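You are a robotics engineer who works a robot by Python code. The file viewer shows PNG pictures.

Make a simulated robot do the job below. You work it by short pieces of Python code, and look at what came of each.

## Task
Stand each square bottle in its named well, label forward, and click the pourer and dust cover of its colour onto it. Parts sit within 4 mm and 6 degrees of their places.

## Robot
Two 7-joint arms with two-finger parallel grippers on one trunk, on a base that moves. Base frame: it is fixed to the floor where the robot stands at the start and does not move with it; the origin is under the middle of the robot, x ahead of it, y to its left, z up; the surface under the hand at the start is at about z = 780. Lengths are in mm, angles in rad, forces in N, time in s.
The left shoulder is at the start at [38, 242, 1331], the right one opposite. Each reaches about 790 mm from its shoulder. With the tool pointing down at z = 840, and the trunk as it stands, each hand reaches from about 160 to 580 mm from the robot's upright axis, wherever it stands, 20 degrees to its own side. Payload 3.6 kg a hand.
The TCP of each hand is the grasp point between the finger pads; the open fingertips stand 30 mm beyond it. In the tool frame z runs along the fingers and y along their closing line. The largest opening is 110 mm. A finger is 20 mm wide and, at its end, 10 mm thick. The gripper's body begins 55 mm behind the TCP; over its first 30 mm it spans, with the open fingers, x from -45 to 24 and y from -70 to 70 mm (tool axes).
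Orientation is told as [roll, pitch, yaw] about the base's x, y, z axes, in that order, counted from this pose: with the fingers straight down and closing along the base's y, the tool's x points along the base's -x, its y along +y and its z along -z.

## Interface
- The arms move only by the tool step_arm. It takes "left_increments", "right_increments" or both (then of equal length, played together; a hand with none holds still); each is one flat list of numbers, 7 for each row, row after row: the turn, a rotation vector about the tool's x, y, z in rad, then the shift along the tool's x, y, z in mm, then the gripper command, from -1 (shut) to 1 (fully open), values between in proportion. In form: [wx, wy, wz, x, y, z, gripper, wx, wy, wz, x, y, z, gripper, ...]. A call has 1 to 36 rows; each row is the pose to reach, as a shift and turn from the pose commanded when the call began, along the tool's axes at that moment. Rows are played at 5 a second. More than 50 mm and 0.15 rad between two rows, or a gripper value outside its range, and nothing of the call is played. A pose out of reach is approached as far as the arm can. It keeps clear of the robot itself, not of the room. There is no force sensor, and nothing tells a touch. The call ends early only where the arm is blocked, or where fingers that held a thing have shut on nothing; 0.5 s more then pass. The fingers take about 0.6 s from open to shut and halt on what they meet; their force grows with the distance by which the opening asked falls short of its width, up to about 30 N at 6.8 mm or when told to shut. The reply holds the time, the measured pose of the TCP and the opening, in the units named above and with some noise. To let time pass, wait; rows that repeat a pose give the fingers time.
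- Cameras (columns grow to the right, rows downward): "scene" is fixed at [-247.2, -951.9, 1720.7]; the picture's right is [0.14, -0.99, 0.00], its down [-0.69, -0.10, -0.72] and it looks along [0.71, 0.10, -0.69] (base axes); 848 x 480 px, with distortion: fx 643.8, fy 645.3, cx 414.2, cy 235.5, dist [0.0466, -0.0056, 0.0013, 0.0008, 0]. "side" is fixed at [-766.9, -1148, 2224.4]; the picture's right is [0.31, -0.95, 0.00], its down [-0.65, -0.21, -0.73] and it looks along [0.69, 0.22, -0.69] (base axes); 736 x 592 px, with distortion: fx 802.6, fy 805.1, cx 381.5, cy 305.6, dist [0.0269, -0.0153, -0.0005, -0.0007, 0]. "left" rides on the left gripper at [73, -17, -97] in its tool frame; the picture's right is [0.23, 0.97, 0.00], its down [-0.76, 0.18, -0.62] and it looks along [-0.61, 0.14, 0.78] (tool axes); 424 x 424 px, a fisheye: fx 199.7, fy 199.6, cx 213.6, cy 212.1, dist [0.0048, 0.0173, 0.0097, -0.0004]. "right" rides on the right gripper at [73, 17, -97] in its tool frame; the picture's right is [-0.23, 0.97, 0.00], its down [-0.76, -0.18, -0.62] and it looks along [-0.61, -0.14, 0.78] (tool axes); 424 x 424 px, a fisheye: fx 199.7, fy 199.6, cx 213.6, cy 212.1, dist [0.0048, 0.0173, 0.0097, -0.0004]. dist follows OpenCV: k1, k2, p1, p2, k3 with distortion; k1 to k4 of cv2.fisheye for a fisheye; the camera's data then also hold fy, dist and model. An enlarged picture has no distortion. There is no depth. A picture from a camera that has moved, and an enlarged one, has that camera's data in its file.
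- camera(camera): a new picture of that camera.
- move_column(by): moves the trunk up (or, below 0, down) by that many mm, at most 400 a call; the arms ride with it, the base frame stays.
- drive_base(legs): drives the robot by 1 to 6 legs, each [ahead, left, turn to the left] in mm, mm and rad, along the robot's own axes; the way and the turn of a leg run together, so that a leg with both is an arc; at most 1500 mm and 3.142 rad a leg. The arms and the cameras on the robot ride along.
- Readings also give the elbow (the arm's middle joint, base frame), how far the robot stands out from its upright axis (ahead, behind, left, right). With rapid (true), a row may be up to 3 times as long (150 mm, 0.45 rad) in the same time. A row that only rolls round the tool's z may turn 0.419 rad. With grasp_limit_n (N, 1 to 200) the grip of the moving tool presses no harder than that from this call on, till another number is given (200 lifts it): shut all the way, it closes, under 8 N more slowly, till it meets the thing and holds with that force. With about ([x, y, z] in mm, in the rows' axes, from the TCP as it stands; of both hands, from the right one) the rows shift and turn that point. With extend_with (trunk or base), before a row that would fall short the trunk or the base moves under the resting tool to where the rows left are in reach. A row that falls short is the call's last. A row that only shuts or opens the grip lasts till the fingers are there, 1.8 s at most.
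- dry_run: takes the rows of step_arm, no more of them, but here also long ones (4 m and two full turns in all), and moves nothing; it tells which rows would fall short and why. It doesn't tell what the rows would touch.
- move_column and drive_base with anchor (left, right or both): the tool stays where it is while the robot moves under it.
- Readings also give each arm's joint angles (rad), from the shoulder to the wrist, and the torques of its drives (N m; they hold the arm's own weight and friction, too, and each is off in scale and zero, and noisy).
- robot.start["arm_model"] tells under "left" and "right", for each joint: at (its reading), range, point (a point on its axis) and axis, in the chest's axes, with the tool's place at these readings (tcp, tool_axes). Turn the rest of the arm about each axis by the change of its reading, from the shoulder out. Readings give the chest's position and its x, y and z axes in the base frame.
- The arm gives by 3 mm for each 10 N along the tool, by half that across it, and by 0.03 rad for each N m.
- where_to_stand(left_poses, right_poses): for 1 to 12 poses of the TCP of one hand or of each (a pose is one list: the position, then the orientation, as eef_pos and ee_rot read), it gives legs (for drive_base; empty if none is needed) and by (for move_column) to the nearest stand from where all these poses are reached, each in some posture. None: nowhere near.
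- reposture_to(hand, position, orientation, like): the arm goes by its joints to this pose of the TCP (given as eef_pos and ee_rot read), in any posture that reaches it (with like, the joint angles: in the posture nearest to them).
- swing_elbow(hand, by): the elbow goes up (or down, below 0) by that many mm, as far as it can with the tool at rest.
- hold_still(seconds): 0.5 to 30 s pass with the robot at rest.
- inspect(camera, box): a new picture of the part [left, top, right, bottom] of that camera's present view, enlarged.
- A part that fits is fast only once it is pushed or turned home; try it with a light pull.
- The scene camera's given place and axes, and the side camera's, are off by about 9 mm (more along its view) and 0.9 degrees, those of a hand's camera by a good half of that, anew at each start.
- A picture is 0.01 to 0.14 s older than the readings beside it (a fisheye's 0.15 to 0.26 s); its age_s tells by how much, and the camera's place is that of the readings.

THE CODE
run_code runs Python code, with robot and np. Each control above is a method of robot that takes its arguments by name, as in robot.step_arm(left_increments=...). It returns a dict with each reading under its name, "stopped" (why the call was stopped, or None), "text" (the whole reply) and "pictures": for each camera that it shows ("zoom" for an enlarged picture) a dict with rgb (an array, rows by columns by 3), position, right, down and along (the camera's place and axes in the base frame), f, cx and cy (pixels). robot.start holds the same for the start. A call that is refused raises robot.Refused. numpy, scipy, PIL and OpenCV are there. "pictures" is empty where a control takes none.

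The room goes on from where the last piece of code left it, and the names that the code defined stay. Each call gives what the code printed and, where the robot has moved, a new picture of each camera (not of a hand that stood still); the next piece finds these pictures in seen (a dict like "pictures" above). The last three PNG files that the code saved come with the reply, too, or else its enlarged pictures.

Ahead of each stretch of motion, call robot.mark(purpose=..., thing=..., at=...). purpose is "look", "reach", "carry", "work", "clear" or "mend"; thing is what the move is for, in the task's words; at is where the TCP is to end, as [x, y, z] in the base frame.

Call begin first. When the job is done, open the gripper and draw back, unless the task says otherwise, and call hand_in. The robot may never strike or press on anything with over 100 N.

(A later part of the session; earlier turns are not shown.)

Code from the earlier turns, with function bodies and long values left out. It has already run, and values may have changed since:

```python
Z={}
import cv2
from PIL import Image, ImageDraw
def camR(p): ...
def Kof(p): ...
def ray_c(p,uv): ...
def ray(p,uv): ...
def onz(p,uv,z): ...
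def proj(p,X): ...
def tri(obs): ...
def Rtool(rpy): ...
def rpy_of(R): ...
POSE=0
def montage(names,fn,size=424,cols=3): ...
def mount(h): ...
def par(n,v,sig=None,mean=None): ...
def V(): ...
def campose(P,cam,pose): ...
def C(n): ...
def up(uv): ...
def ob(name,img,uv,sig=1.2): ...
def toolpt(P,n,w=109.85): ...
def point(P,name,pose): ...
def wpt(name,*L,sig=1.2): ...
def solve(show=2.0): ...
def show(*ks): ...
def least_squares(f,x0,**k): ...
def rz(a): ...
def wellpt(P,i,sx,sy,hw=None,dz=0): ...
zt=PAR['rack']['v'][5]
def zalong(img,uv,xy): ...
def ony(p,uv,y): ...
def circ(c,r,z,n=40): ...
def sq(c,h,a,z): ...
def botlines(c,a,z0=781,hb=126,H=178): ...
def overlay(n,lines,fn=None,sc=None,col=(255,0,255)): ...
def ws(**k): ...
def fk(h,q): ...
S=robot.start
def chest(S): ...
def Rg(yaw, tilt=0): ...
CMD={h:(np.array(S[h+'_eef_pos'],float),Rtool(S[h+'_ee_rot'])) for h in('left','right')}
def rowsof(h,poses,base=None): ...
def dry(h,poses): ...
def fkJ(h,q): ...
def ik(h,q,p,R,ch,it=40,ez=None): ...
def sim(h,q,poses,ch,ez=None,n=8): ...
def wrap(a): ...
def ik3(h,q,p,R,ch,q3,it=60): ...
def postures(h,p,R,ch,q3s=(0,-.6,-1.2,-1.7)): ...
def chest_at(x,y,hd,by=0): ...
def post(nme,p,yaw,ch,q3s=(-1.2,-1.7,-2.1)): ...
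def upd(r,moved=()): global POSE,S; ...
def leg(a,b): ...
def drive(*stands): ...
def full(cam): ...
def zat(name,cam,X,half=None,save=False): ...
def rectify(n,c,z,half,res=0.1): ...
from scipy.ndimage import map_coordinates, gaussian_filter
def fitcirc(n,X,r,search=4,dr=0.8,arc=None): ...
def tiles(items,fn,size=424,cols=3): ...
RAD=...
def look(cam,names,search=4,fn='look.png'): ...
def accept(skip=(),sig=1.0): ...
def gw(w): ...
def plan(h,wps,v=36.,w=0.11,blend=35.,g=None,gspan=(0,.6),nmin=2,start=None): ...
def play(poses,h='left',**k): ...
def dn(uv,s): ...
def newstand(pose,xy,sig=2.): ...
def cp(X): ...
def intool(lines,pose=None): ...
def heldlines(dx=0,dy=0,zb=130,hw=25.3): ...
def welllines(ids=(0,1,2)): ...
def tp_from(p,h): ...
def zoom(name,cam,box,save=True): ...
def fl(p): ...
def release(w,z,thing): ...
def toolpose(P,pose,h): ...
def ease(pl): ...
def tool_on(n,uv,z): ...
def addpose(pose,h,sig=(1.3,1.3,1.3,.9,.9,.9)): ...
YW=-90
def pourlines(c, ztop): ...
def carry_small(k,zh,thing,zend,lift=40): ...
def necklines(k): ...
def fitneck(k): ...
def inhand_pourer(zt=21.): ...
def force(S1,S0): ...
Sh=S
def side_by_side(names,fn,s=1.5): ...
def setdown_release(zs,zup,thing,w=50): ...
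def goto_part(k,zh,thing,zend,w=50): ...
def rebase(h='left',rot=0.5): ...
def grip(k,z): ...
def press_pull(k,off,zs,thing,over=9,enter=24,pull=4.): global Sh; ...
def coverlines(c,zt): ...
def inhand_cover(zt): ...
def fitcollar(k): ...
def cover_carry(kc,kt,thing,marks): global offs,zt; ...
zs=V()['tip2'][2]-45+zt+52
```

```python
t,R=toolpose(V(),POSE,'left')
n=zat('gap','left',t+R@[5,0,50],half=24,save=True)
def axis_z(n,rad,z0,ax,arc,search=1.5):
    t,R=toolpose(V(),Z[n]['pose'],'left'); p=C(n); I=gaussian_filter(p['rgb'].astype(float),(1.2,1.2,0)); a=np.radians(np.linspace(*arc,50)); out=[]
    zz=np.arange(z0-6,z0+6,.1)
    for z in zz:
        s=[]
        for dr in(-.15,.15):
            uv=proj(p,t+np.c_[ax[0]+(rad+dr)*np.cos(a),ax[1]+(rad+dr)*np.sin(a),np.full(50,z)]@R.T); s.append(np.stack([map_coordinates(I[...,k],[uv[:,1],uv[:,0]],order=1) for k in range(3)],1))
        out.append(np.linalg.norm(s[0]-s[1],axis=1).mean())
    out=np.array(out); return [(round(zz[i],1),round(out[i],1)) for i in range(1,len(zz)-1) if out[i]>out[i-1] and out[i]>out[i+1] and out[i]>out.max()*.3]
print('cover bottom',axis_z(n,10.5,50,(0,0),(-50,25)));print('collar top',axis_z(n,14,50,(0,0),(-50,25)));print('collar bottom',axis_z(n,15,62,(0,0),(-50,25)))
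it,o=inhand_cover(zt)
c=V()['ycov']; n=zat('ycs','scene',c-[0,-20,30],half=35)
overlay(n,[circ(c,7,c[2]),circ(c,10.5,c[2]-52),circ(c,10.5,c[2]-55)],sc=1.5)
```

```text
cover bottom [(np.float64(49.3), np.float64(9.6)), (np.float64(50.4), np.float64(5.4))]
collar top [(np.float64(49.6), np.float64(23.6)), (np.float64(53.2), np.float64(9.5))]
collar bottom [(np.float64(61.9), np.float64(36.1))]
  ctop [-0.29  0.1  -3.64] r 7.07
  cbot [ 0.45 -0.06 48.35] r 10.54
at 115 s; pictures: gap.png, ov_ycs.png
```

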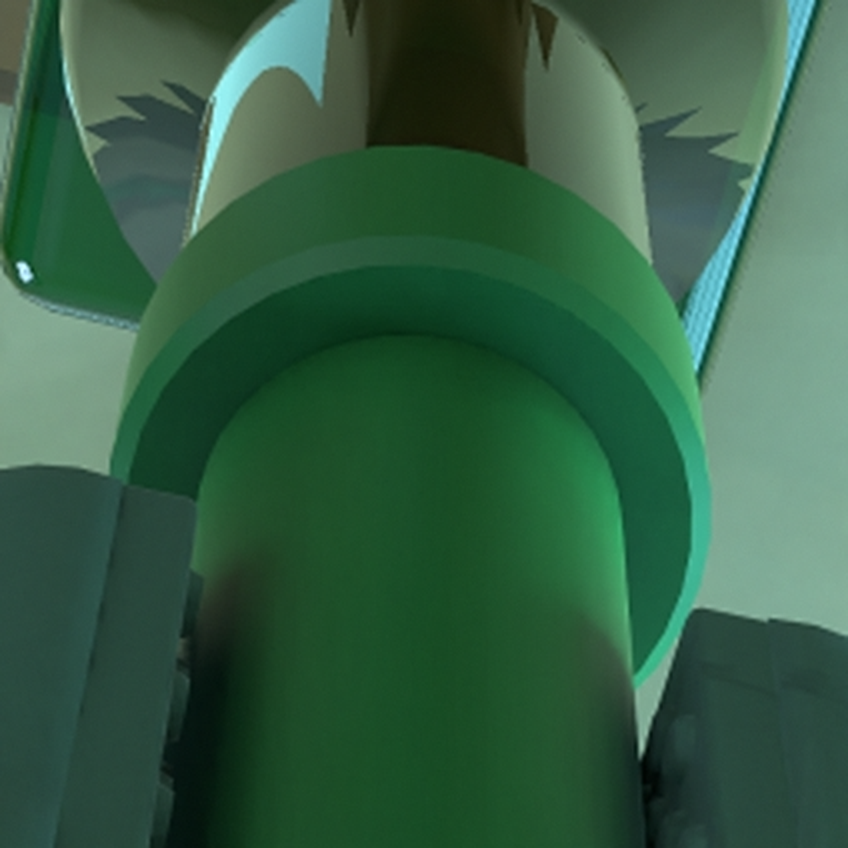

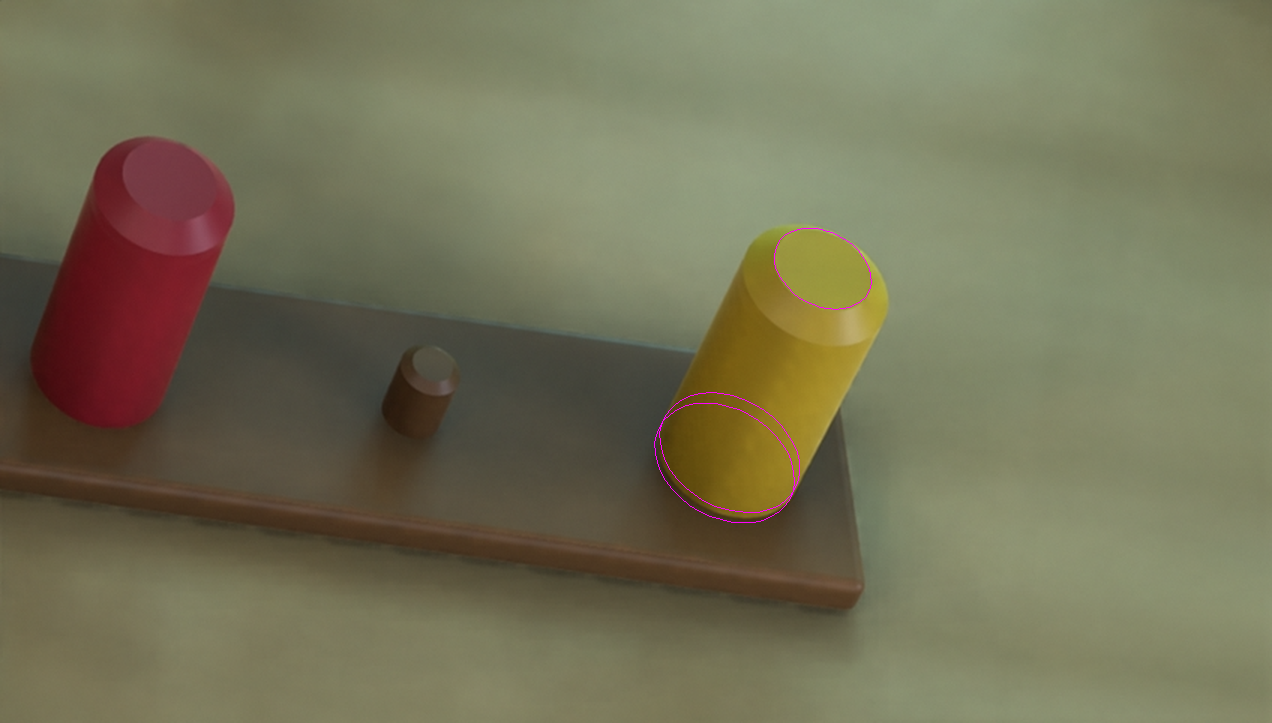

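```python
zs=1029.; xy=CMD['left'][0][:2]; R_=Rg(YW); a='pa43'
r=play([(np.array([*xy,z]),R_,-1) for z in (zs-7,zs-1,zs+2.8,zs+3.8,zs+4)]); print('force',force(S,Sh))
b='pb%d'%POSE; zoom(b,'left',[150,100,280,270],save=False); zat(b+'s','scene',V()['tip2']*[1,1,0]+[0,0,900],half=40)
side_by_side([a,b],'a.png')
for x,y,fn,s in((a,b,'d1.png',2),(a+'s',b+'s','d2.png',1)):
    ga,gb=[cv2.cvtColor(Z[n]['rgb'],cv2.COLOR_RGB2GRAY).astype(float) for n in(x,y)]
    im=Image.fromarray(np.clip(128+3*(gb-ga),0,255).astype(np.uint8)); im.resize((im.width*s,im.height*s)).save(fn)
def gapcheck():
    t,R=toolpose(V(),POSE,'left'); n=zat('gap','left',t+R@[5,0,50],half=24)
    print('cover bottom',axis_z(n,10.5,50,(0,0),(-50,25)));print('collar top',axis_z(n,14,50,(0,0),(-50,25)))
gapcheck()
```

```text
stopped None | t 116.3 pose 44 
 L [547.9, -1227.6, 1031.4] [ -0.11   0.   -89.67] w 20.5 
 q [1.403, 1.051, -1.628, 1.758, 1.899, -1.614, 0.01] elbow [393.8, -989.2, 1290.2] 
 tau [13.74, 1.51, 9.46, 1.2, -0.03, 0.0, -0.05] 
 R [263.2, -1893.0, 1097.1] base [14.3, -1380.6, -0.374] chest [33.8, -1385.5, 1331.1]
 rows 5 err [-0.3  -0.85 -1.6 ] [-0.    0.11  0.33]
{"left joints allow a turn about the tool's z of": [2.967, -2.967]}
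force [-0.81  1.23  4.53]
cover bottom [(np.float64(49.4), np.float64(10.8)), (np.float64(50.5), np.float64(5.4))]
collar top [(np.float64(49.7), np.float64(23.3)), (np.float64(53.3), np.float64(8.6))]
at 116 s; pictures: scene, left, side, a.png, d1.png, d2.png
```

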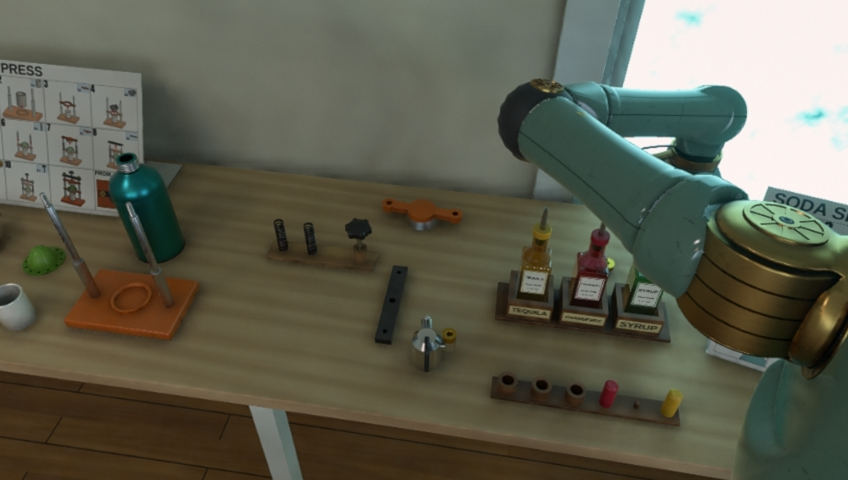

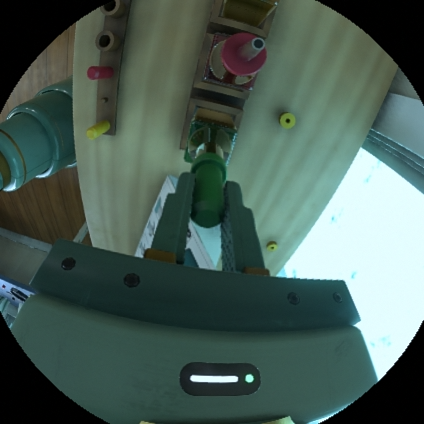

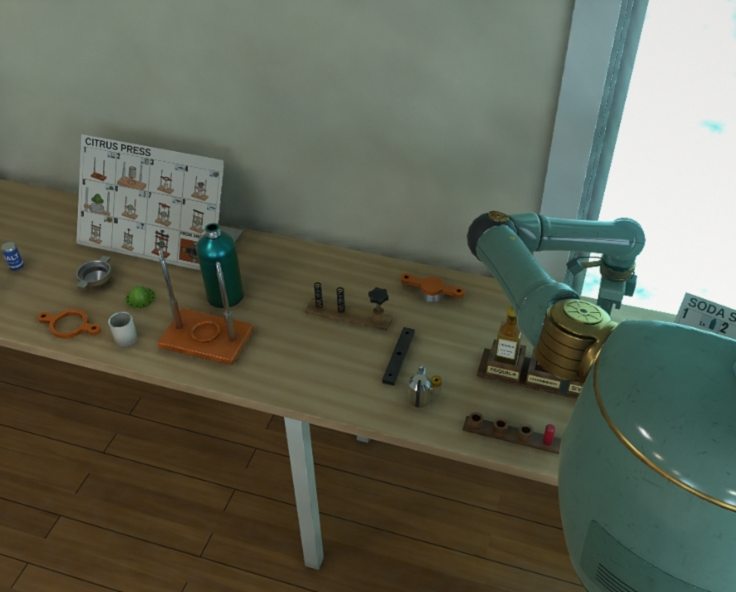

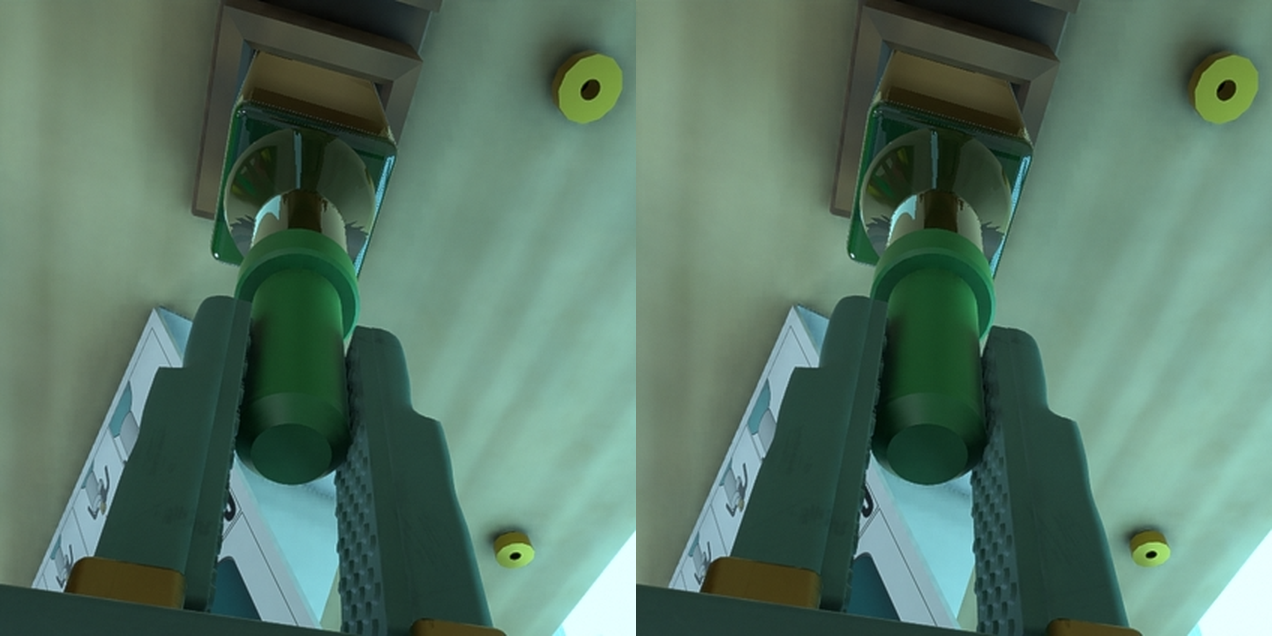

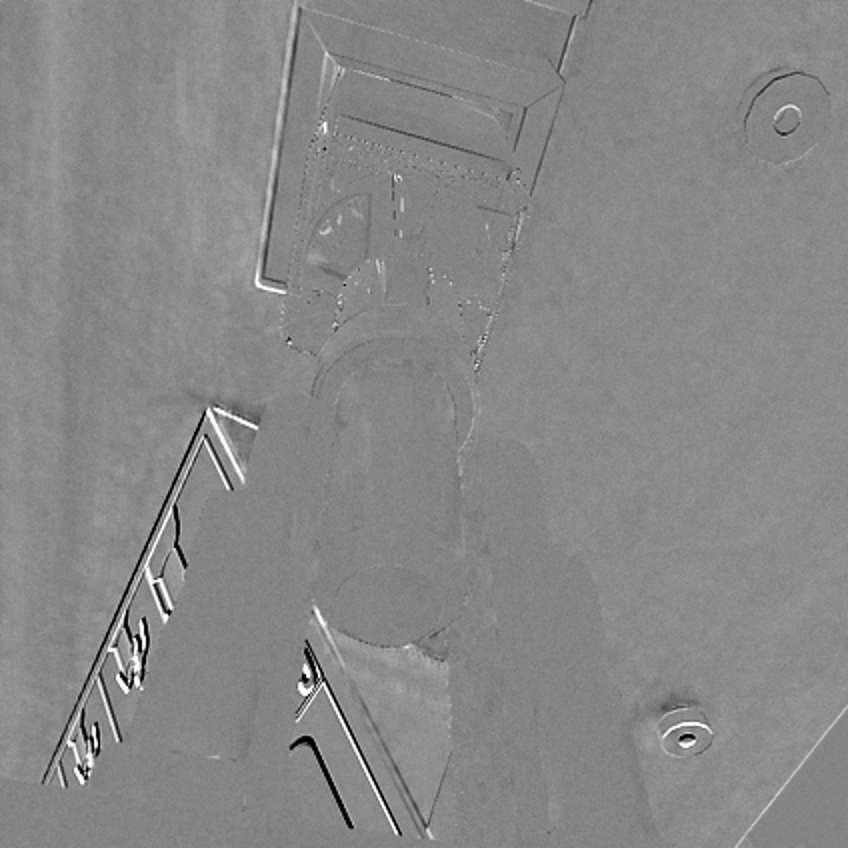

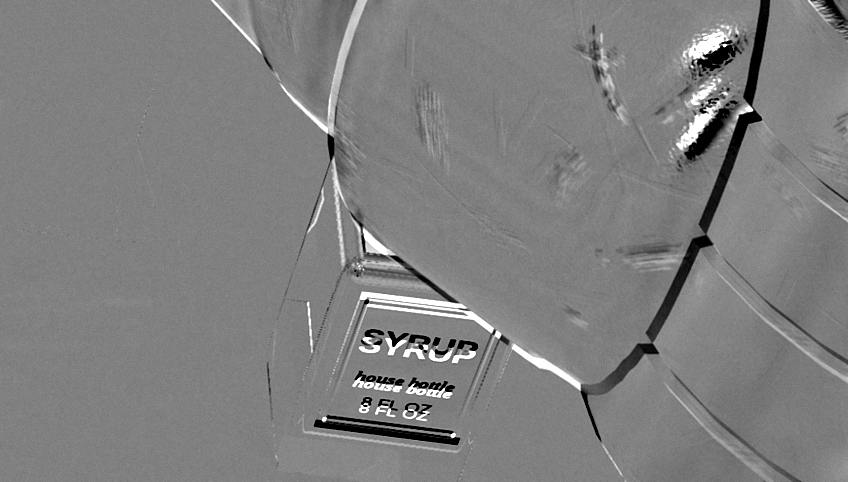

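```python
def coverlines(c,zt): return [circ(c,7,zt),circ(c,10.5,zt+4),circ(c,10.5,zt+53)]
def fitcollar(k):
    X=V()[k]-[0,0,57]; n=zat('collar%d'%POSE,'left',X,half=25); Xc,r,uv=fitcirc(n,X,15,2.5,dr=.2,arc=(20,185)); t,R=toolpose(V(),POSE,'left')
    print('  collar in tool',R.T@(Xc-t),'r',round(r,2),'vs tip',(Xc-X)[:2]); return (n,[circ(Xc,r,Xc[2],24)])
r=setdown_release(zs,1075,'green dust cover',w=46)
par('cap2',V()['tip2']+[0,0,8],3); RAD['cap2']=7
look('left',['cap2','tip1','washer','ycov'],search=3); accept(sig=.8)
r=goto_part('rcov',878,'red dust cover',836,w=46)
look('left',['rcov'],search=3,fn='look2.png'); accept(sig=1.2); solve(); show('cap2','tip1','rcov'); e=toolpose(V(),POSE,'left')[0]-V()['rcov']; print(e)
assert np.linalg.norm(e[:2])<4
cover_carry('rcov','tip1','red dust cover',['tip0','washer','oh4','ycov'])
```

```text
stopped None | t 118.6 pose 45 
 L [549.2, -1226.2, 1074.5] [ -0.11   0.   -89.73] w 46.0 
 q [1.491, 1.075, -1.609, 1.798, 2.005, -1.728, 0.061] elbow [391.7, -985.4, 1305.5] 
 tau [11.63, 0.64, 8.76, 0.81, 0.02, 0.13, -0.09] 
 R [262.8, -1893.1, 1097.0] base [14.3, -1380.6, -0.374] chest [33.5, -1385.5, 1331.1]
 rows 8 err [ 1.    0.55 -0.5 ] [-0.    0.11  0.27]
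{"left joints allow a turn about the tool's z of": [3.142, -2.967]}
cap2_left45 shift [-0.55 -1.02] r 7.05
tip1_left45 shift [ 0.11 -0.39] r 2.18
washer_left45 shift [-0.01 -0.32] r 4.28
ycov_left45 shift [-0.25 -0.36] r 7.01
every row is in reach
stopped None | t 121.4 pose 46 
 L [359.3, -1167.3, 877.7] [ -0.11   0.   -89.73] w 46.0 
 q [0.983, 1.223, -1.88, 2.129, 1.112, -1.157, 0.304] elbow [335.0, -936.2, 1244.7] 
 tau [6.34, 5.64, 5.35, 3.7, -0.07, 0.15, -0.09] 
 R [262.8, -1893.1, 1097.0] base [14.3, -1380.6, -0.374] chest [33.4, -1385.5, 1331.1]
 rows 14 err [ 1.04 -0.13 -0.3 ] [-0.    0.11  0.27]
{"left joints allow a turn about the tool's z of": [3.491, -2.793]}
rcov_left46 shift [-0.94  1.38] r 6.98
rms 0.2952601822945841 n 286
cap2 [  547.57 -1226.9   1031.46] +- [0.52 1.57 2.64]
tip1 [  549.27 -1131.74  1023.47] +- [0.39 0.42 1.24]
rcov [  358.19 -1167.13   839.46] +- [0.4  0.41 1.22]
[-0.23  0.04 39.1 ]
stopped None | t 123.2 pose 47 
 L [360.0, -1168.2, 836.4] [  0.06   0.11 -90.07] w 19.9 
 q [0.902, 1.138, -1.885, 1.995, 1.025, -1.063, 0.293] elbow [340.2, -952.0, 1221.8] 
 tau [7.01, 5.64, 4.76, 3.49, 0.02, 0.11, -0.1] 
 R [262.7, -1893.1, 1097.0] base [14.3, -1380.6, -0.374] chest [33.3, -1385.5, 1331.1]
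 rows 6 err [ 1.81 -1.07  0.4 ] [ 0.11 -0.06 -0.07]
{"left joints allow a turn about the tool's z of": [3.491, -2.793]}
every row is in reach
stopped None | t 126.7 pose 48 
 L [550.1, -1132.9, 1086.5] [  0.06   0.11 -90.13] w 19.9 
 q [1.485, 1.309, -1.581, 1.817, 2.032, -1.733, -0.161] elbow [344.5, -931.3, 1314.7] 
 tau [9.58, 1.6, 8.76, 1.11, -0.14, 0.16, -0.03] 
 R [262.8, -1893.1, 1097.0] base [14.3, -1380.6, -0.374] chest [33.5, -1385.5, 1331.3]
 rows 17 err [ 0.83 -1.16  1.5 ] [ 0.11 -0.06 -0.13]
{"left joints allow a turn about the tool's z of": [2.793, -3.142]}
tip0_left48 shift [-0.07 -1.41] r 2.16
washer_left48 shift [-0.29 -1.54] r 4.29
oh4_left48 shift [-1.52 -2.49] r 6.43
ycov_left48 shift [ 0.3  -1.75] r 7.0
rms 0.29641190923137845 n 290
tip1 [  549.25 -1131.81  1023.41] +- [0.39 0.42 1.23]
tp48left [ 1.08 -0.35 -0.52 -0.03  1.24  0.39] +- [1.05 0.86 0.85 0.3  0.33 0.45]
  ctop [-1.33  0.22 -3.06] r 7.13
  cbot [-0.33 -0.15 48.94] r 10.54
  collar in tool [  0.09  -0.74 119.33] r 15.05 vs tip [-0.07  0.01]
[  549.75 -1131.97  1085.74] [  0.08   0.04 -90.17] tip in tool [ 0.13 -0.59 62.33]
at 127 s; pictures: scene, left, side, look.png, fit.png, ov_hc48.png
```

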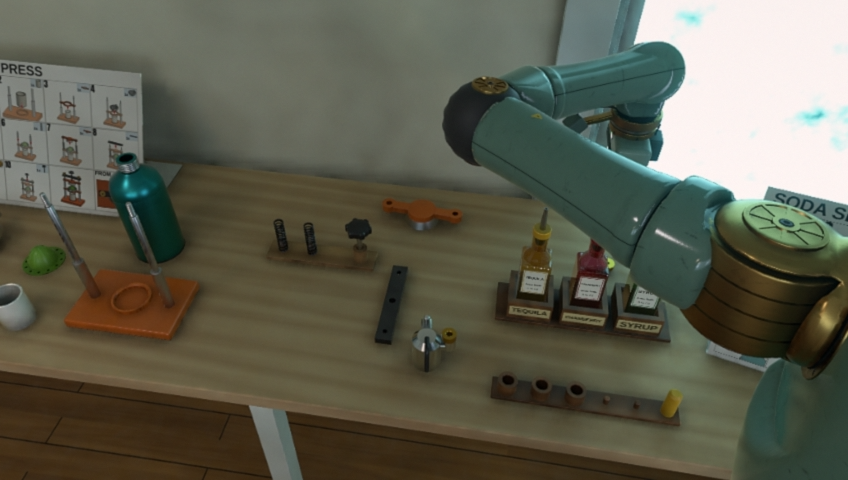

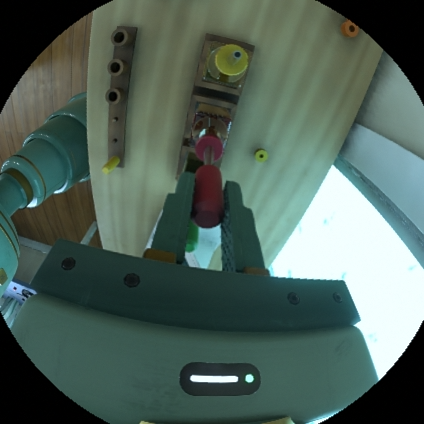

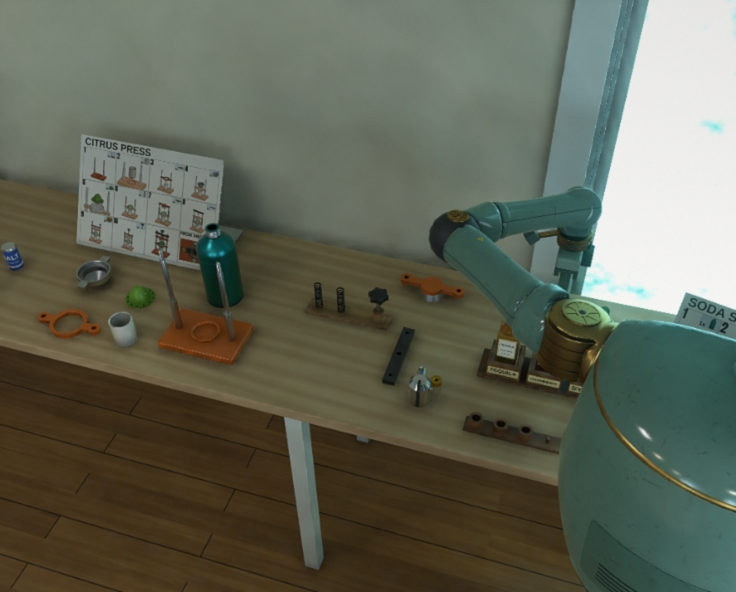

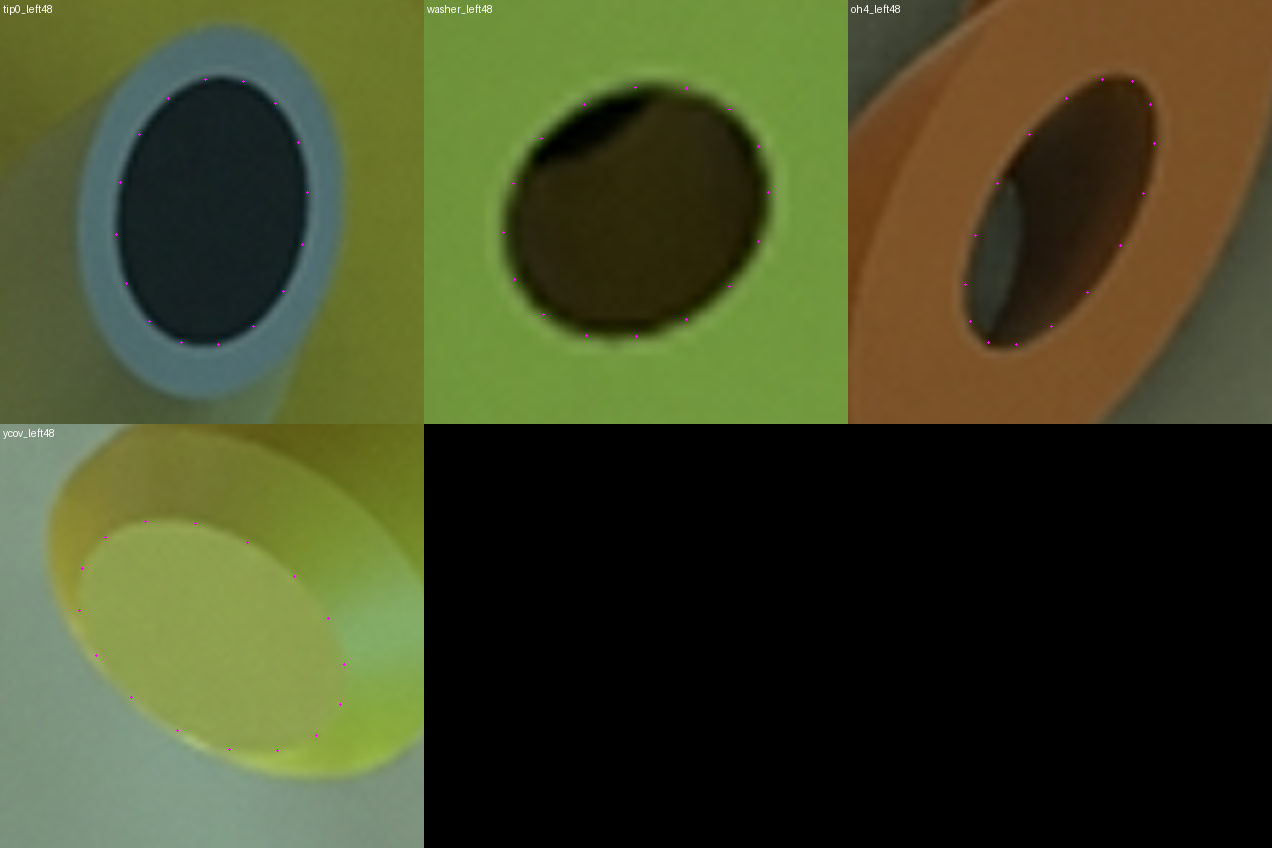

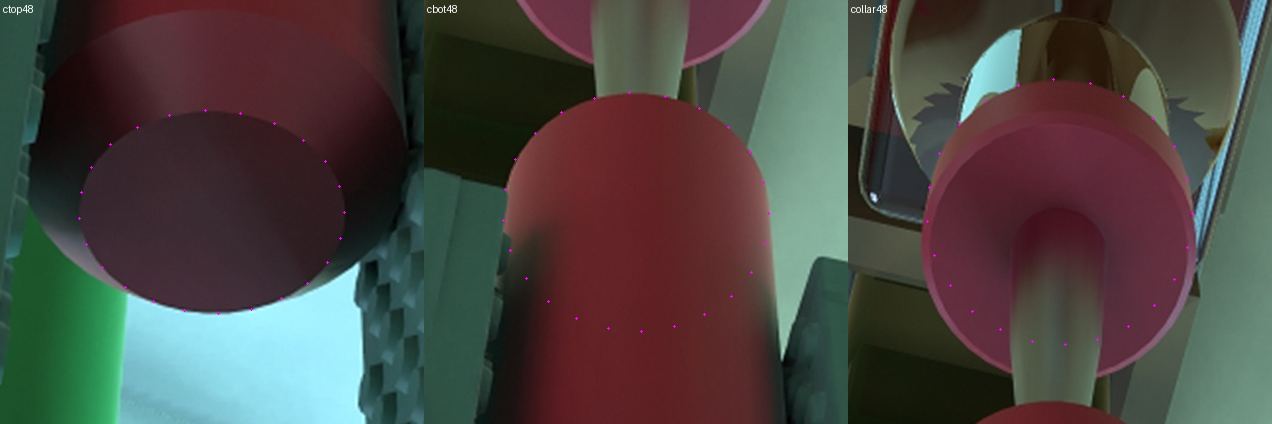

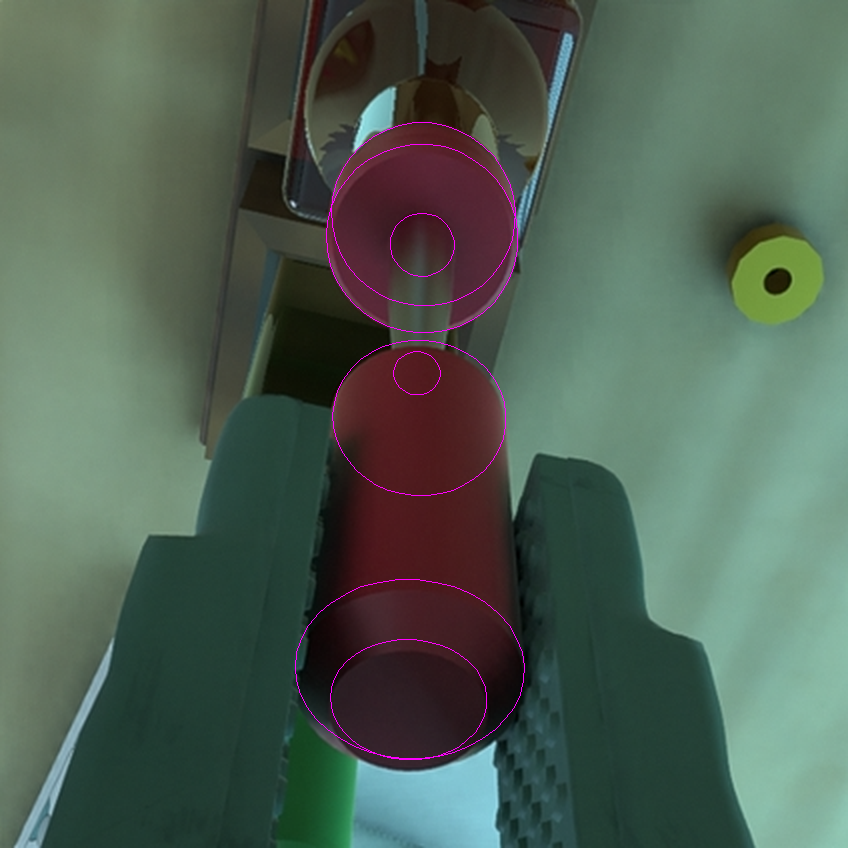

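```python
zs=1028.5
ok=press_pull('tip1',(-0.4,0),zs,'red dust cover',enter=42,over=10)
gapcheck()
```

```text
stopped None | t 129.5 pose 49 
 L [548.4, -1132.4, 1028.2] [  0.4    0.06 -89.9 ] w 20.3 
 q [1.349, 1.272, -1.6, 1.758, 1.883, -1.548, -0.243] elbow [348.5, -941.4, 1296.8] 
 tau [1.18, 1.4, 1.05, 0.98, 0.14, 0.54, -0.01] 
 R [260.5, -1893.9, 1097.8] base [14.2, -1380.6, -0.372] chest [31.6, -1386.5, 1332.6]
 rows 13 err [-0.85 -0.99  9.7 ] [ 0.06 -0.4   0.1 ]
{"left joints allow a turn about the tool's z of": [2.793, -3.316]}
seat z 1028.5 force [ -3.22   1.23 -20.67]
stopped None | t 130.6 pose 50 
 L [550.1, -1131.8, 1030.8] [  0.06   0.06 -90.13] w 20.2 
 q [1.356, 1.278, -1.595, 1.768, 1.897, -1.564, -0.234] elbow [349.9, -934.9, 1299.9] 
 tau [11.32, 3.77, 9.43, 1.27, -0.04, 0.04, -0.01] 
 R [262.8, -1893.3, 1097.3] base [14.3, -1380.6, -0.374] chest [33.2, -1386.3, 1331.5]
 rows 5 err [ 0.85 -0.39 -1.7 ] [ 0.06 -0.06 -0.13]
{"left joints allow a turn about the tool's z of": [2.793, -3.142]}
force [-3.61  3.43  7.73]
cover bottom [(np.float64(48.1), np.float64(12.0)), (np.float64(49.1), np.float64(4.8))]
collar top [(np.float64(48.4), np.float64(27.8)), (np.float64(52.0), np.float64(9.5))]
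at 131 s; pictures: scene, left, side, a.png, d1.png, d2.png
```

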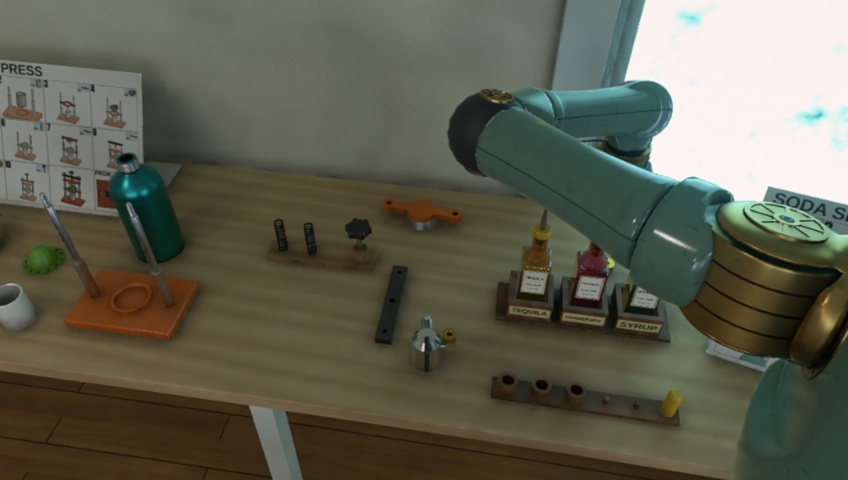

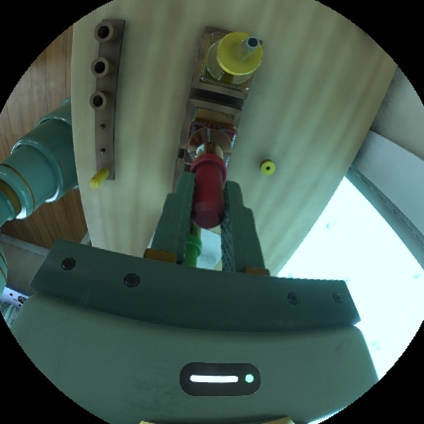

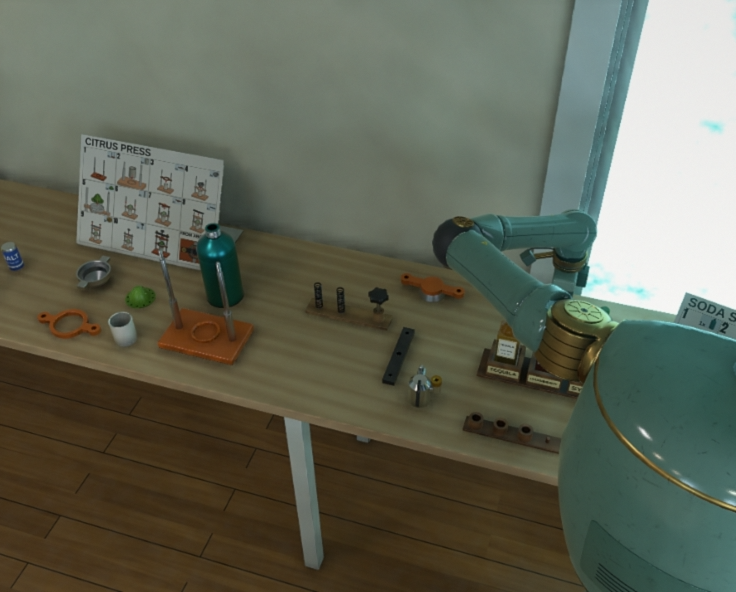

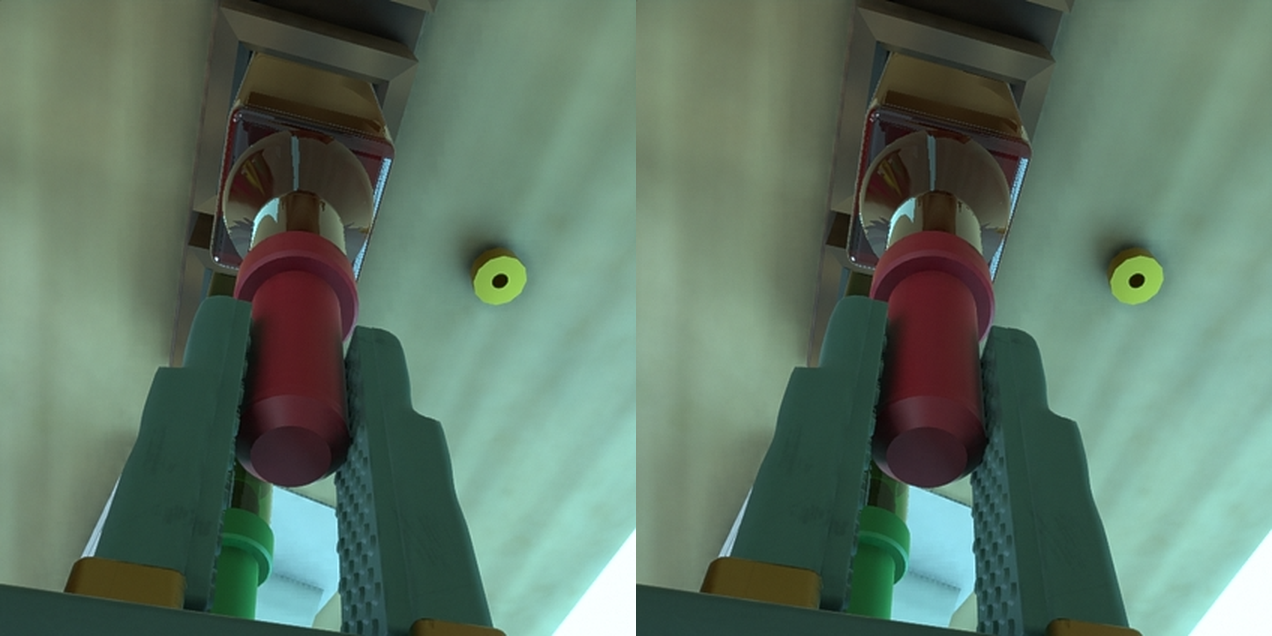

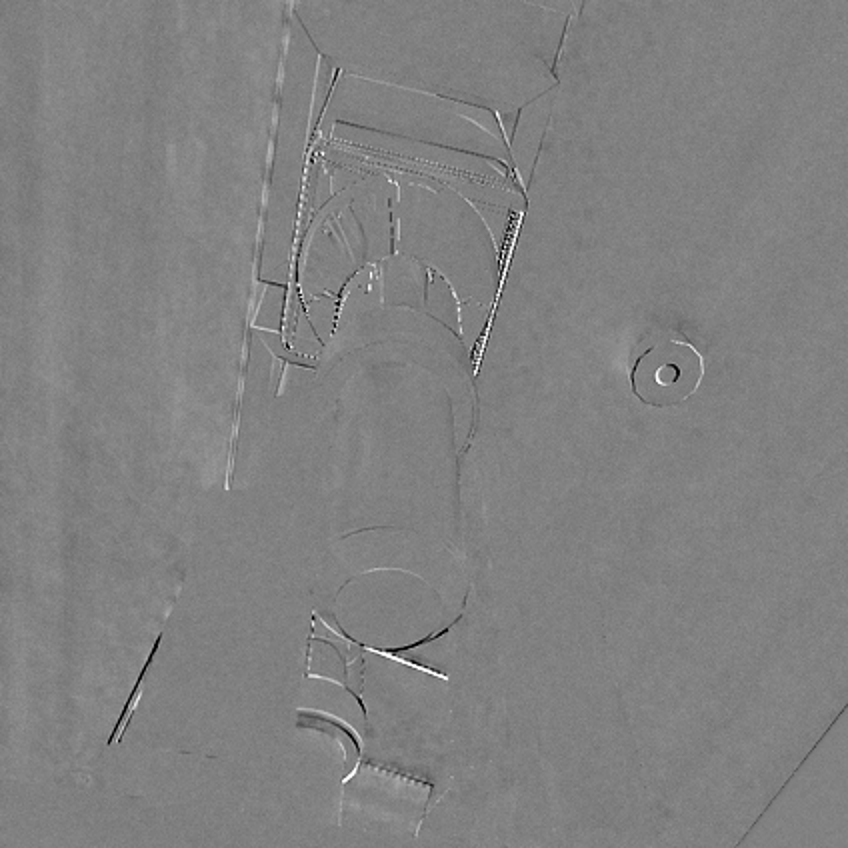

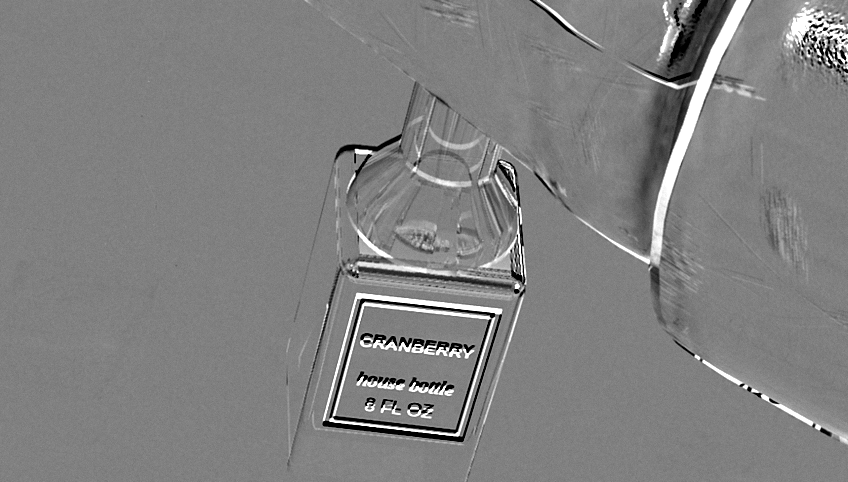

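```python
r=setdown_release(zs,1075,'red dust cover',w=46)
par('cap1',V()['tip1']+[0,0,8],3); RAD['cap1']=7
look('left',['cap1','tip0','washer','ycov'],search=3); accept(sig=.8)
r=goto_part('ycov',878,'yellow dust cover',836,w=46)
look('left',['ycov'],search=3,fn='look2.png'); accept(sig=1.2); solve(); show('cap1','tip0','ycov'); e=toolpose(V(),POSE,'left')[0]-V()['ycov']; print(e)
assert np.linalg.norm(e[:2])<4
cover_carry('ycov','tip0','yellow dust cover',['washer','oh4','gold','bar2'])
```

```text
stopped None | t 132.6 pose 51 
 L [549.5, -1131.6, 1074.8] [  0.06   0.   -90.13] w 46.1 
 q [1.431, 1.307, -1.555, 1.812, 2.0, -1.705, -0.176] elbow [343.9, -930.7, 1310.5] 
 tau [10.05, 1.85, 8.6, 0.66, 0.0, 0.05, -0.05] 
 R [262.6, -1893.4, 1097.1] base [14.3, -1380.6, -0.374] chest [33.0, -1386.3, 1331.6]
 rows 8 err [ 0.25 -0.19 -0.2 ] [-0.   -0.06 -0.13]
{"left joints allow a turn about the tool's z of": [2.793, -3.142]}
cap1_left51 shift [-0.27 -1.09] r 7.12
tip0_left51 shift [0.06 0.31] r 2.2
washer_left51 shift [ 0.61 -0.85] r 4.3
ycov_left51 shift [-1.13 -1.48] r 7.03
every row is in reach
stopped None | t 136.0 pose 52 
 L [357.4, -1262.9, 877.0] [  0.06   0.06 -90.13] w 46.1 
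 q [0.977, 0.935, -1.801, 2.075, 1.204, -1.374, 0.538] elbow [374.6, -1005.9, 1199.6] 
 tau [8.86, 3.95, 5.88, 4.03, 0.04, 0.08, -0.05] 
 R [262.5, -1893.4, 1097.1] base [14.3, -1380.6, -0.374] chest [32.9, -1386.4, 1332.0]
 rows 14 err [-0.59  0.26 -1.  ] [ 0.06 -0.06 -0.13]
{"left joints allow a turn about the tool's z of": [3.84, -2.443]}
ycov_left52 shift [ 0.86 -0.24] r 7.07
rms 0.29422015875282215 n 295
cap1 [  548.9  -1132.    1031.48] +- [0.5  1.58 2.63]
tip0 [  548.38 -1036.98  1023.54] +- [0.37 0.4  1.22]
ycov [  358.05 -1263.19   839.39] +- [0.43 0.44 1.2 ]
[-0.8   0.57 37.  ]
stopped None | t 138.3 pose 53 
 L [358.3, -1265.2, 835.6] [ -0.06   0.06 -90.13] w 20.3 
 q [0.929, 0.873, -1.836, 1.941, 1.126, -1.264, 0.492] elbow [371.1, -1021.5, 1184.4] 
 tau [8.61, 3.31, 5.59, 3.89, -0.01, 0.13, -0.06] 
 R [262.5, -1893.4, 1097.1] base [14.3, -1380.6, -0.374] chest [32.9, -1386.4, 1331.7]
 rows 6 err [ 0.25 -2.01 -0.4 ] [ 0.06  0.06 -0.13]
{"left joints allow a turn about the tool's z of": [3.84, -2.618]}
every row is in reach
stopped None | t 142.4 pose 54 
 L [548.6, -1038.1, 1086.3] [  0.06   0.06 -90.13] w 20.3 
 q [1.386, 1.492, -1.491, 1.735, 2.046, -1.709, -0.438] elbow [300.7, -895.7, 1323.1] 
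 tau [7.61, 3.76, 8.69, 0.86, -0.05, 0.13, -0.07] 
 R [262.6, -1893.3, 1097.1] base [14.3, -1380.6, -0.374] chest [33.0, -1386.3, 1331.7]
 rows 19 err [ 0.22 -1.12  1.3 ] [ 0.06 -0.06 -0.13]
{"left joints allow a turn about the tool's z of": [2.443, -3.316]}
washer_left54 shift [ 0.7  -1.07] r 4.28
oh4_left54 shift [ 0.29 -1.06] r 6.58
gold_left54 shift [ 1.29 -1.26] r 5.28
bar2_left54 shift [-3. -3.] r 5.7
rms 0.38559305662084825 n 299
  big bar2 bar2_left54 [ 3.72 -0.67]
tip0 [  548.5  -1036.91  1023.59] +- [0.37 0.4  1.22]
tp54left [ 1.34  0.35 -3.53  0.32  1.1   0.22] +- [1.11 1.18 0.83 0.45 0.47 0.43]
  ctop [-0.69  0.19 -3.8 ] r 7.12
  cbot [ 0.28 -0.01 48.21] r 10.59
  collar in tool [  0.23  -0.63 119.28] r 15.08 vs tip [0.7  0.54]
[  549.61 -1036.77  1085.87] [  0.1    0.08 -90.37] tip in tool [-0.24 -1.22 62.28]
at 142 s; pictures: scene, left, side, look.png, fit.png, ov_hc54.png
```

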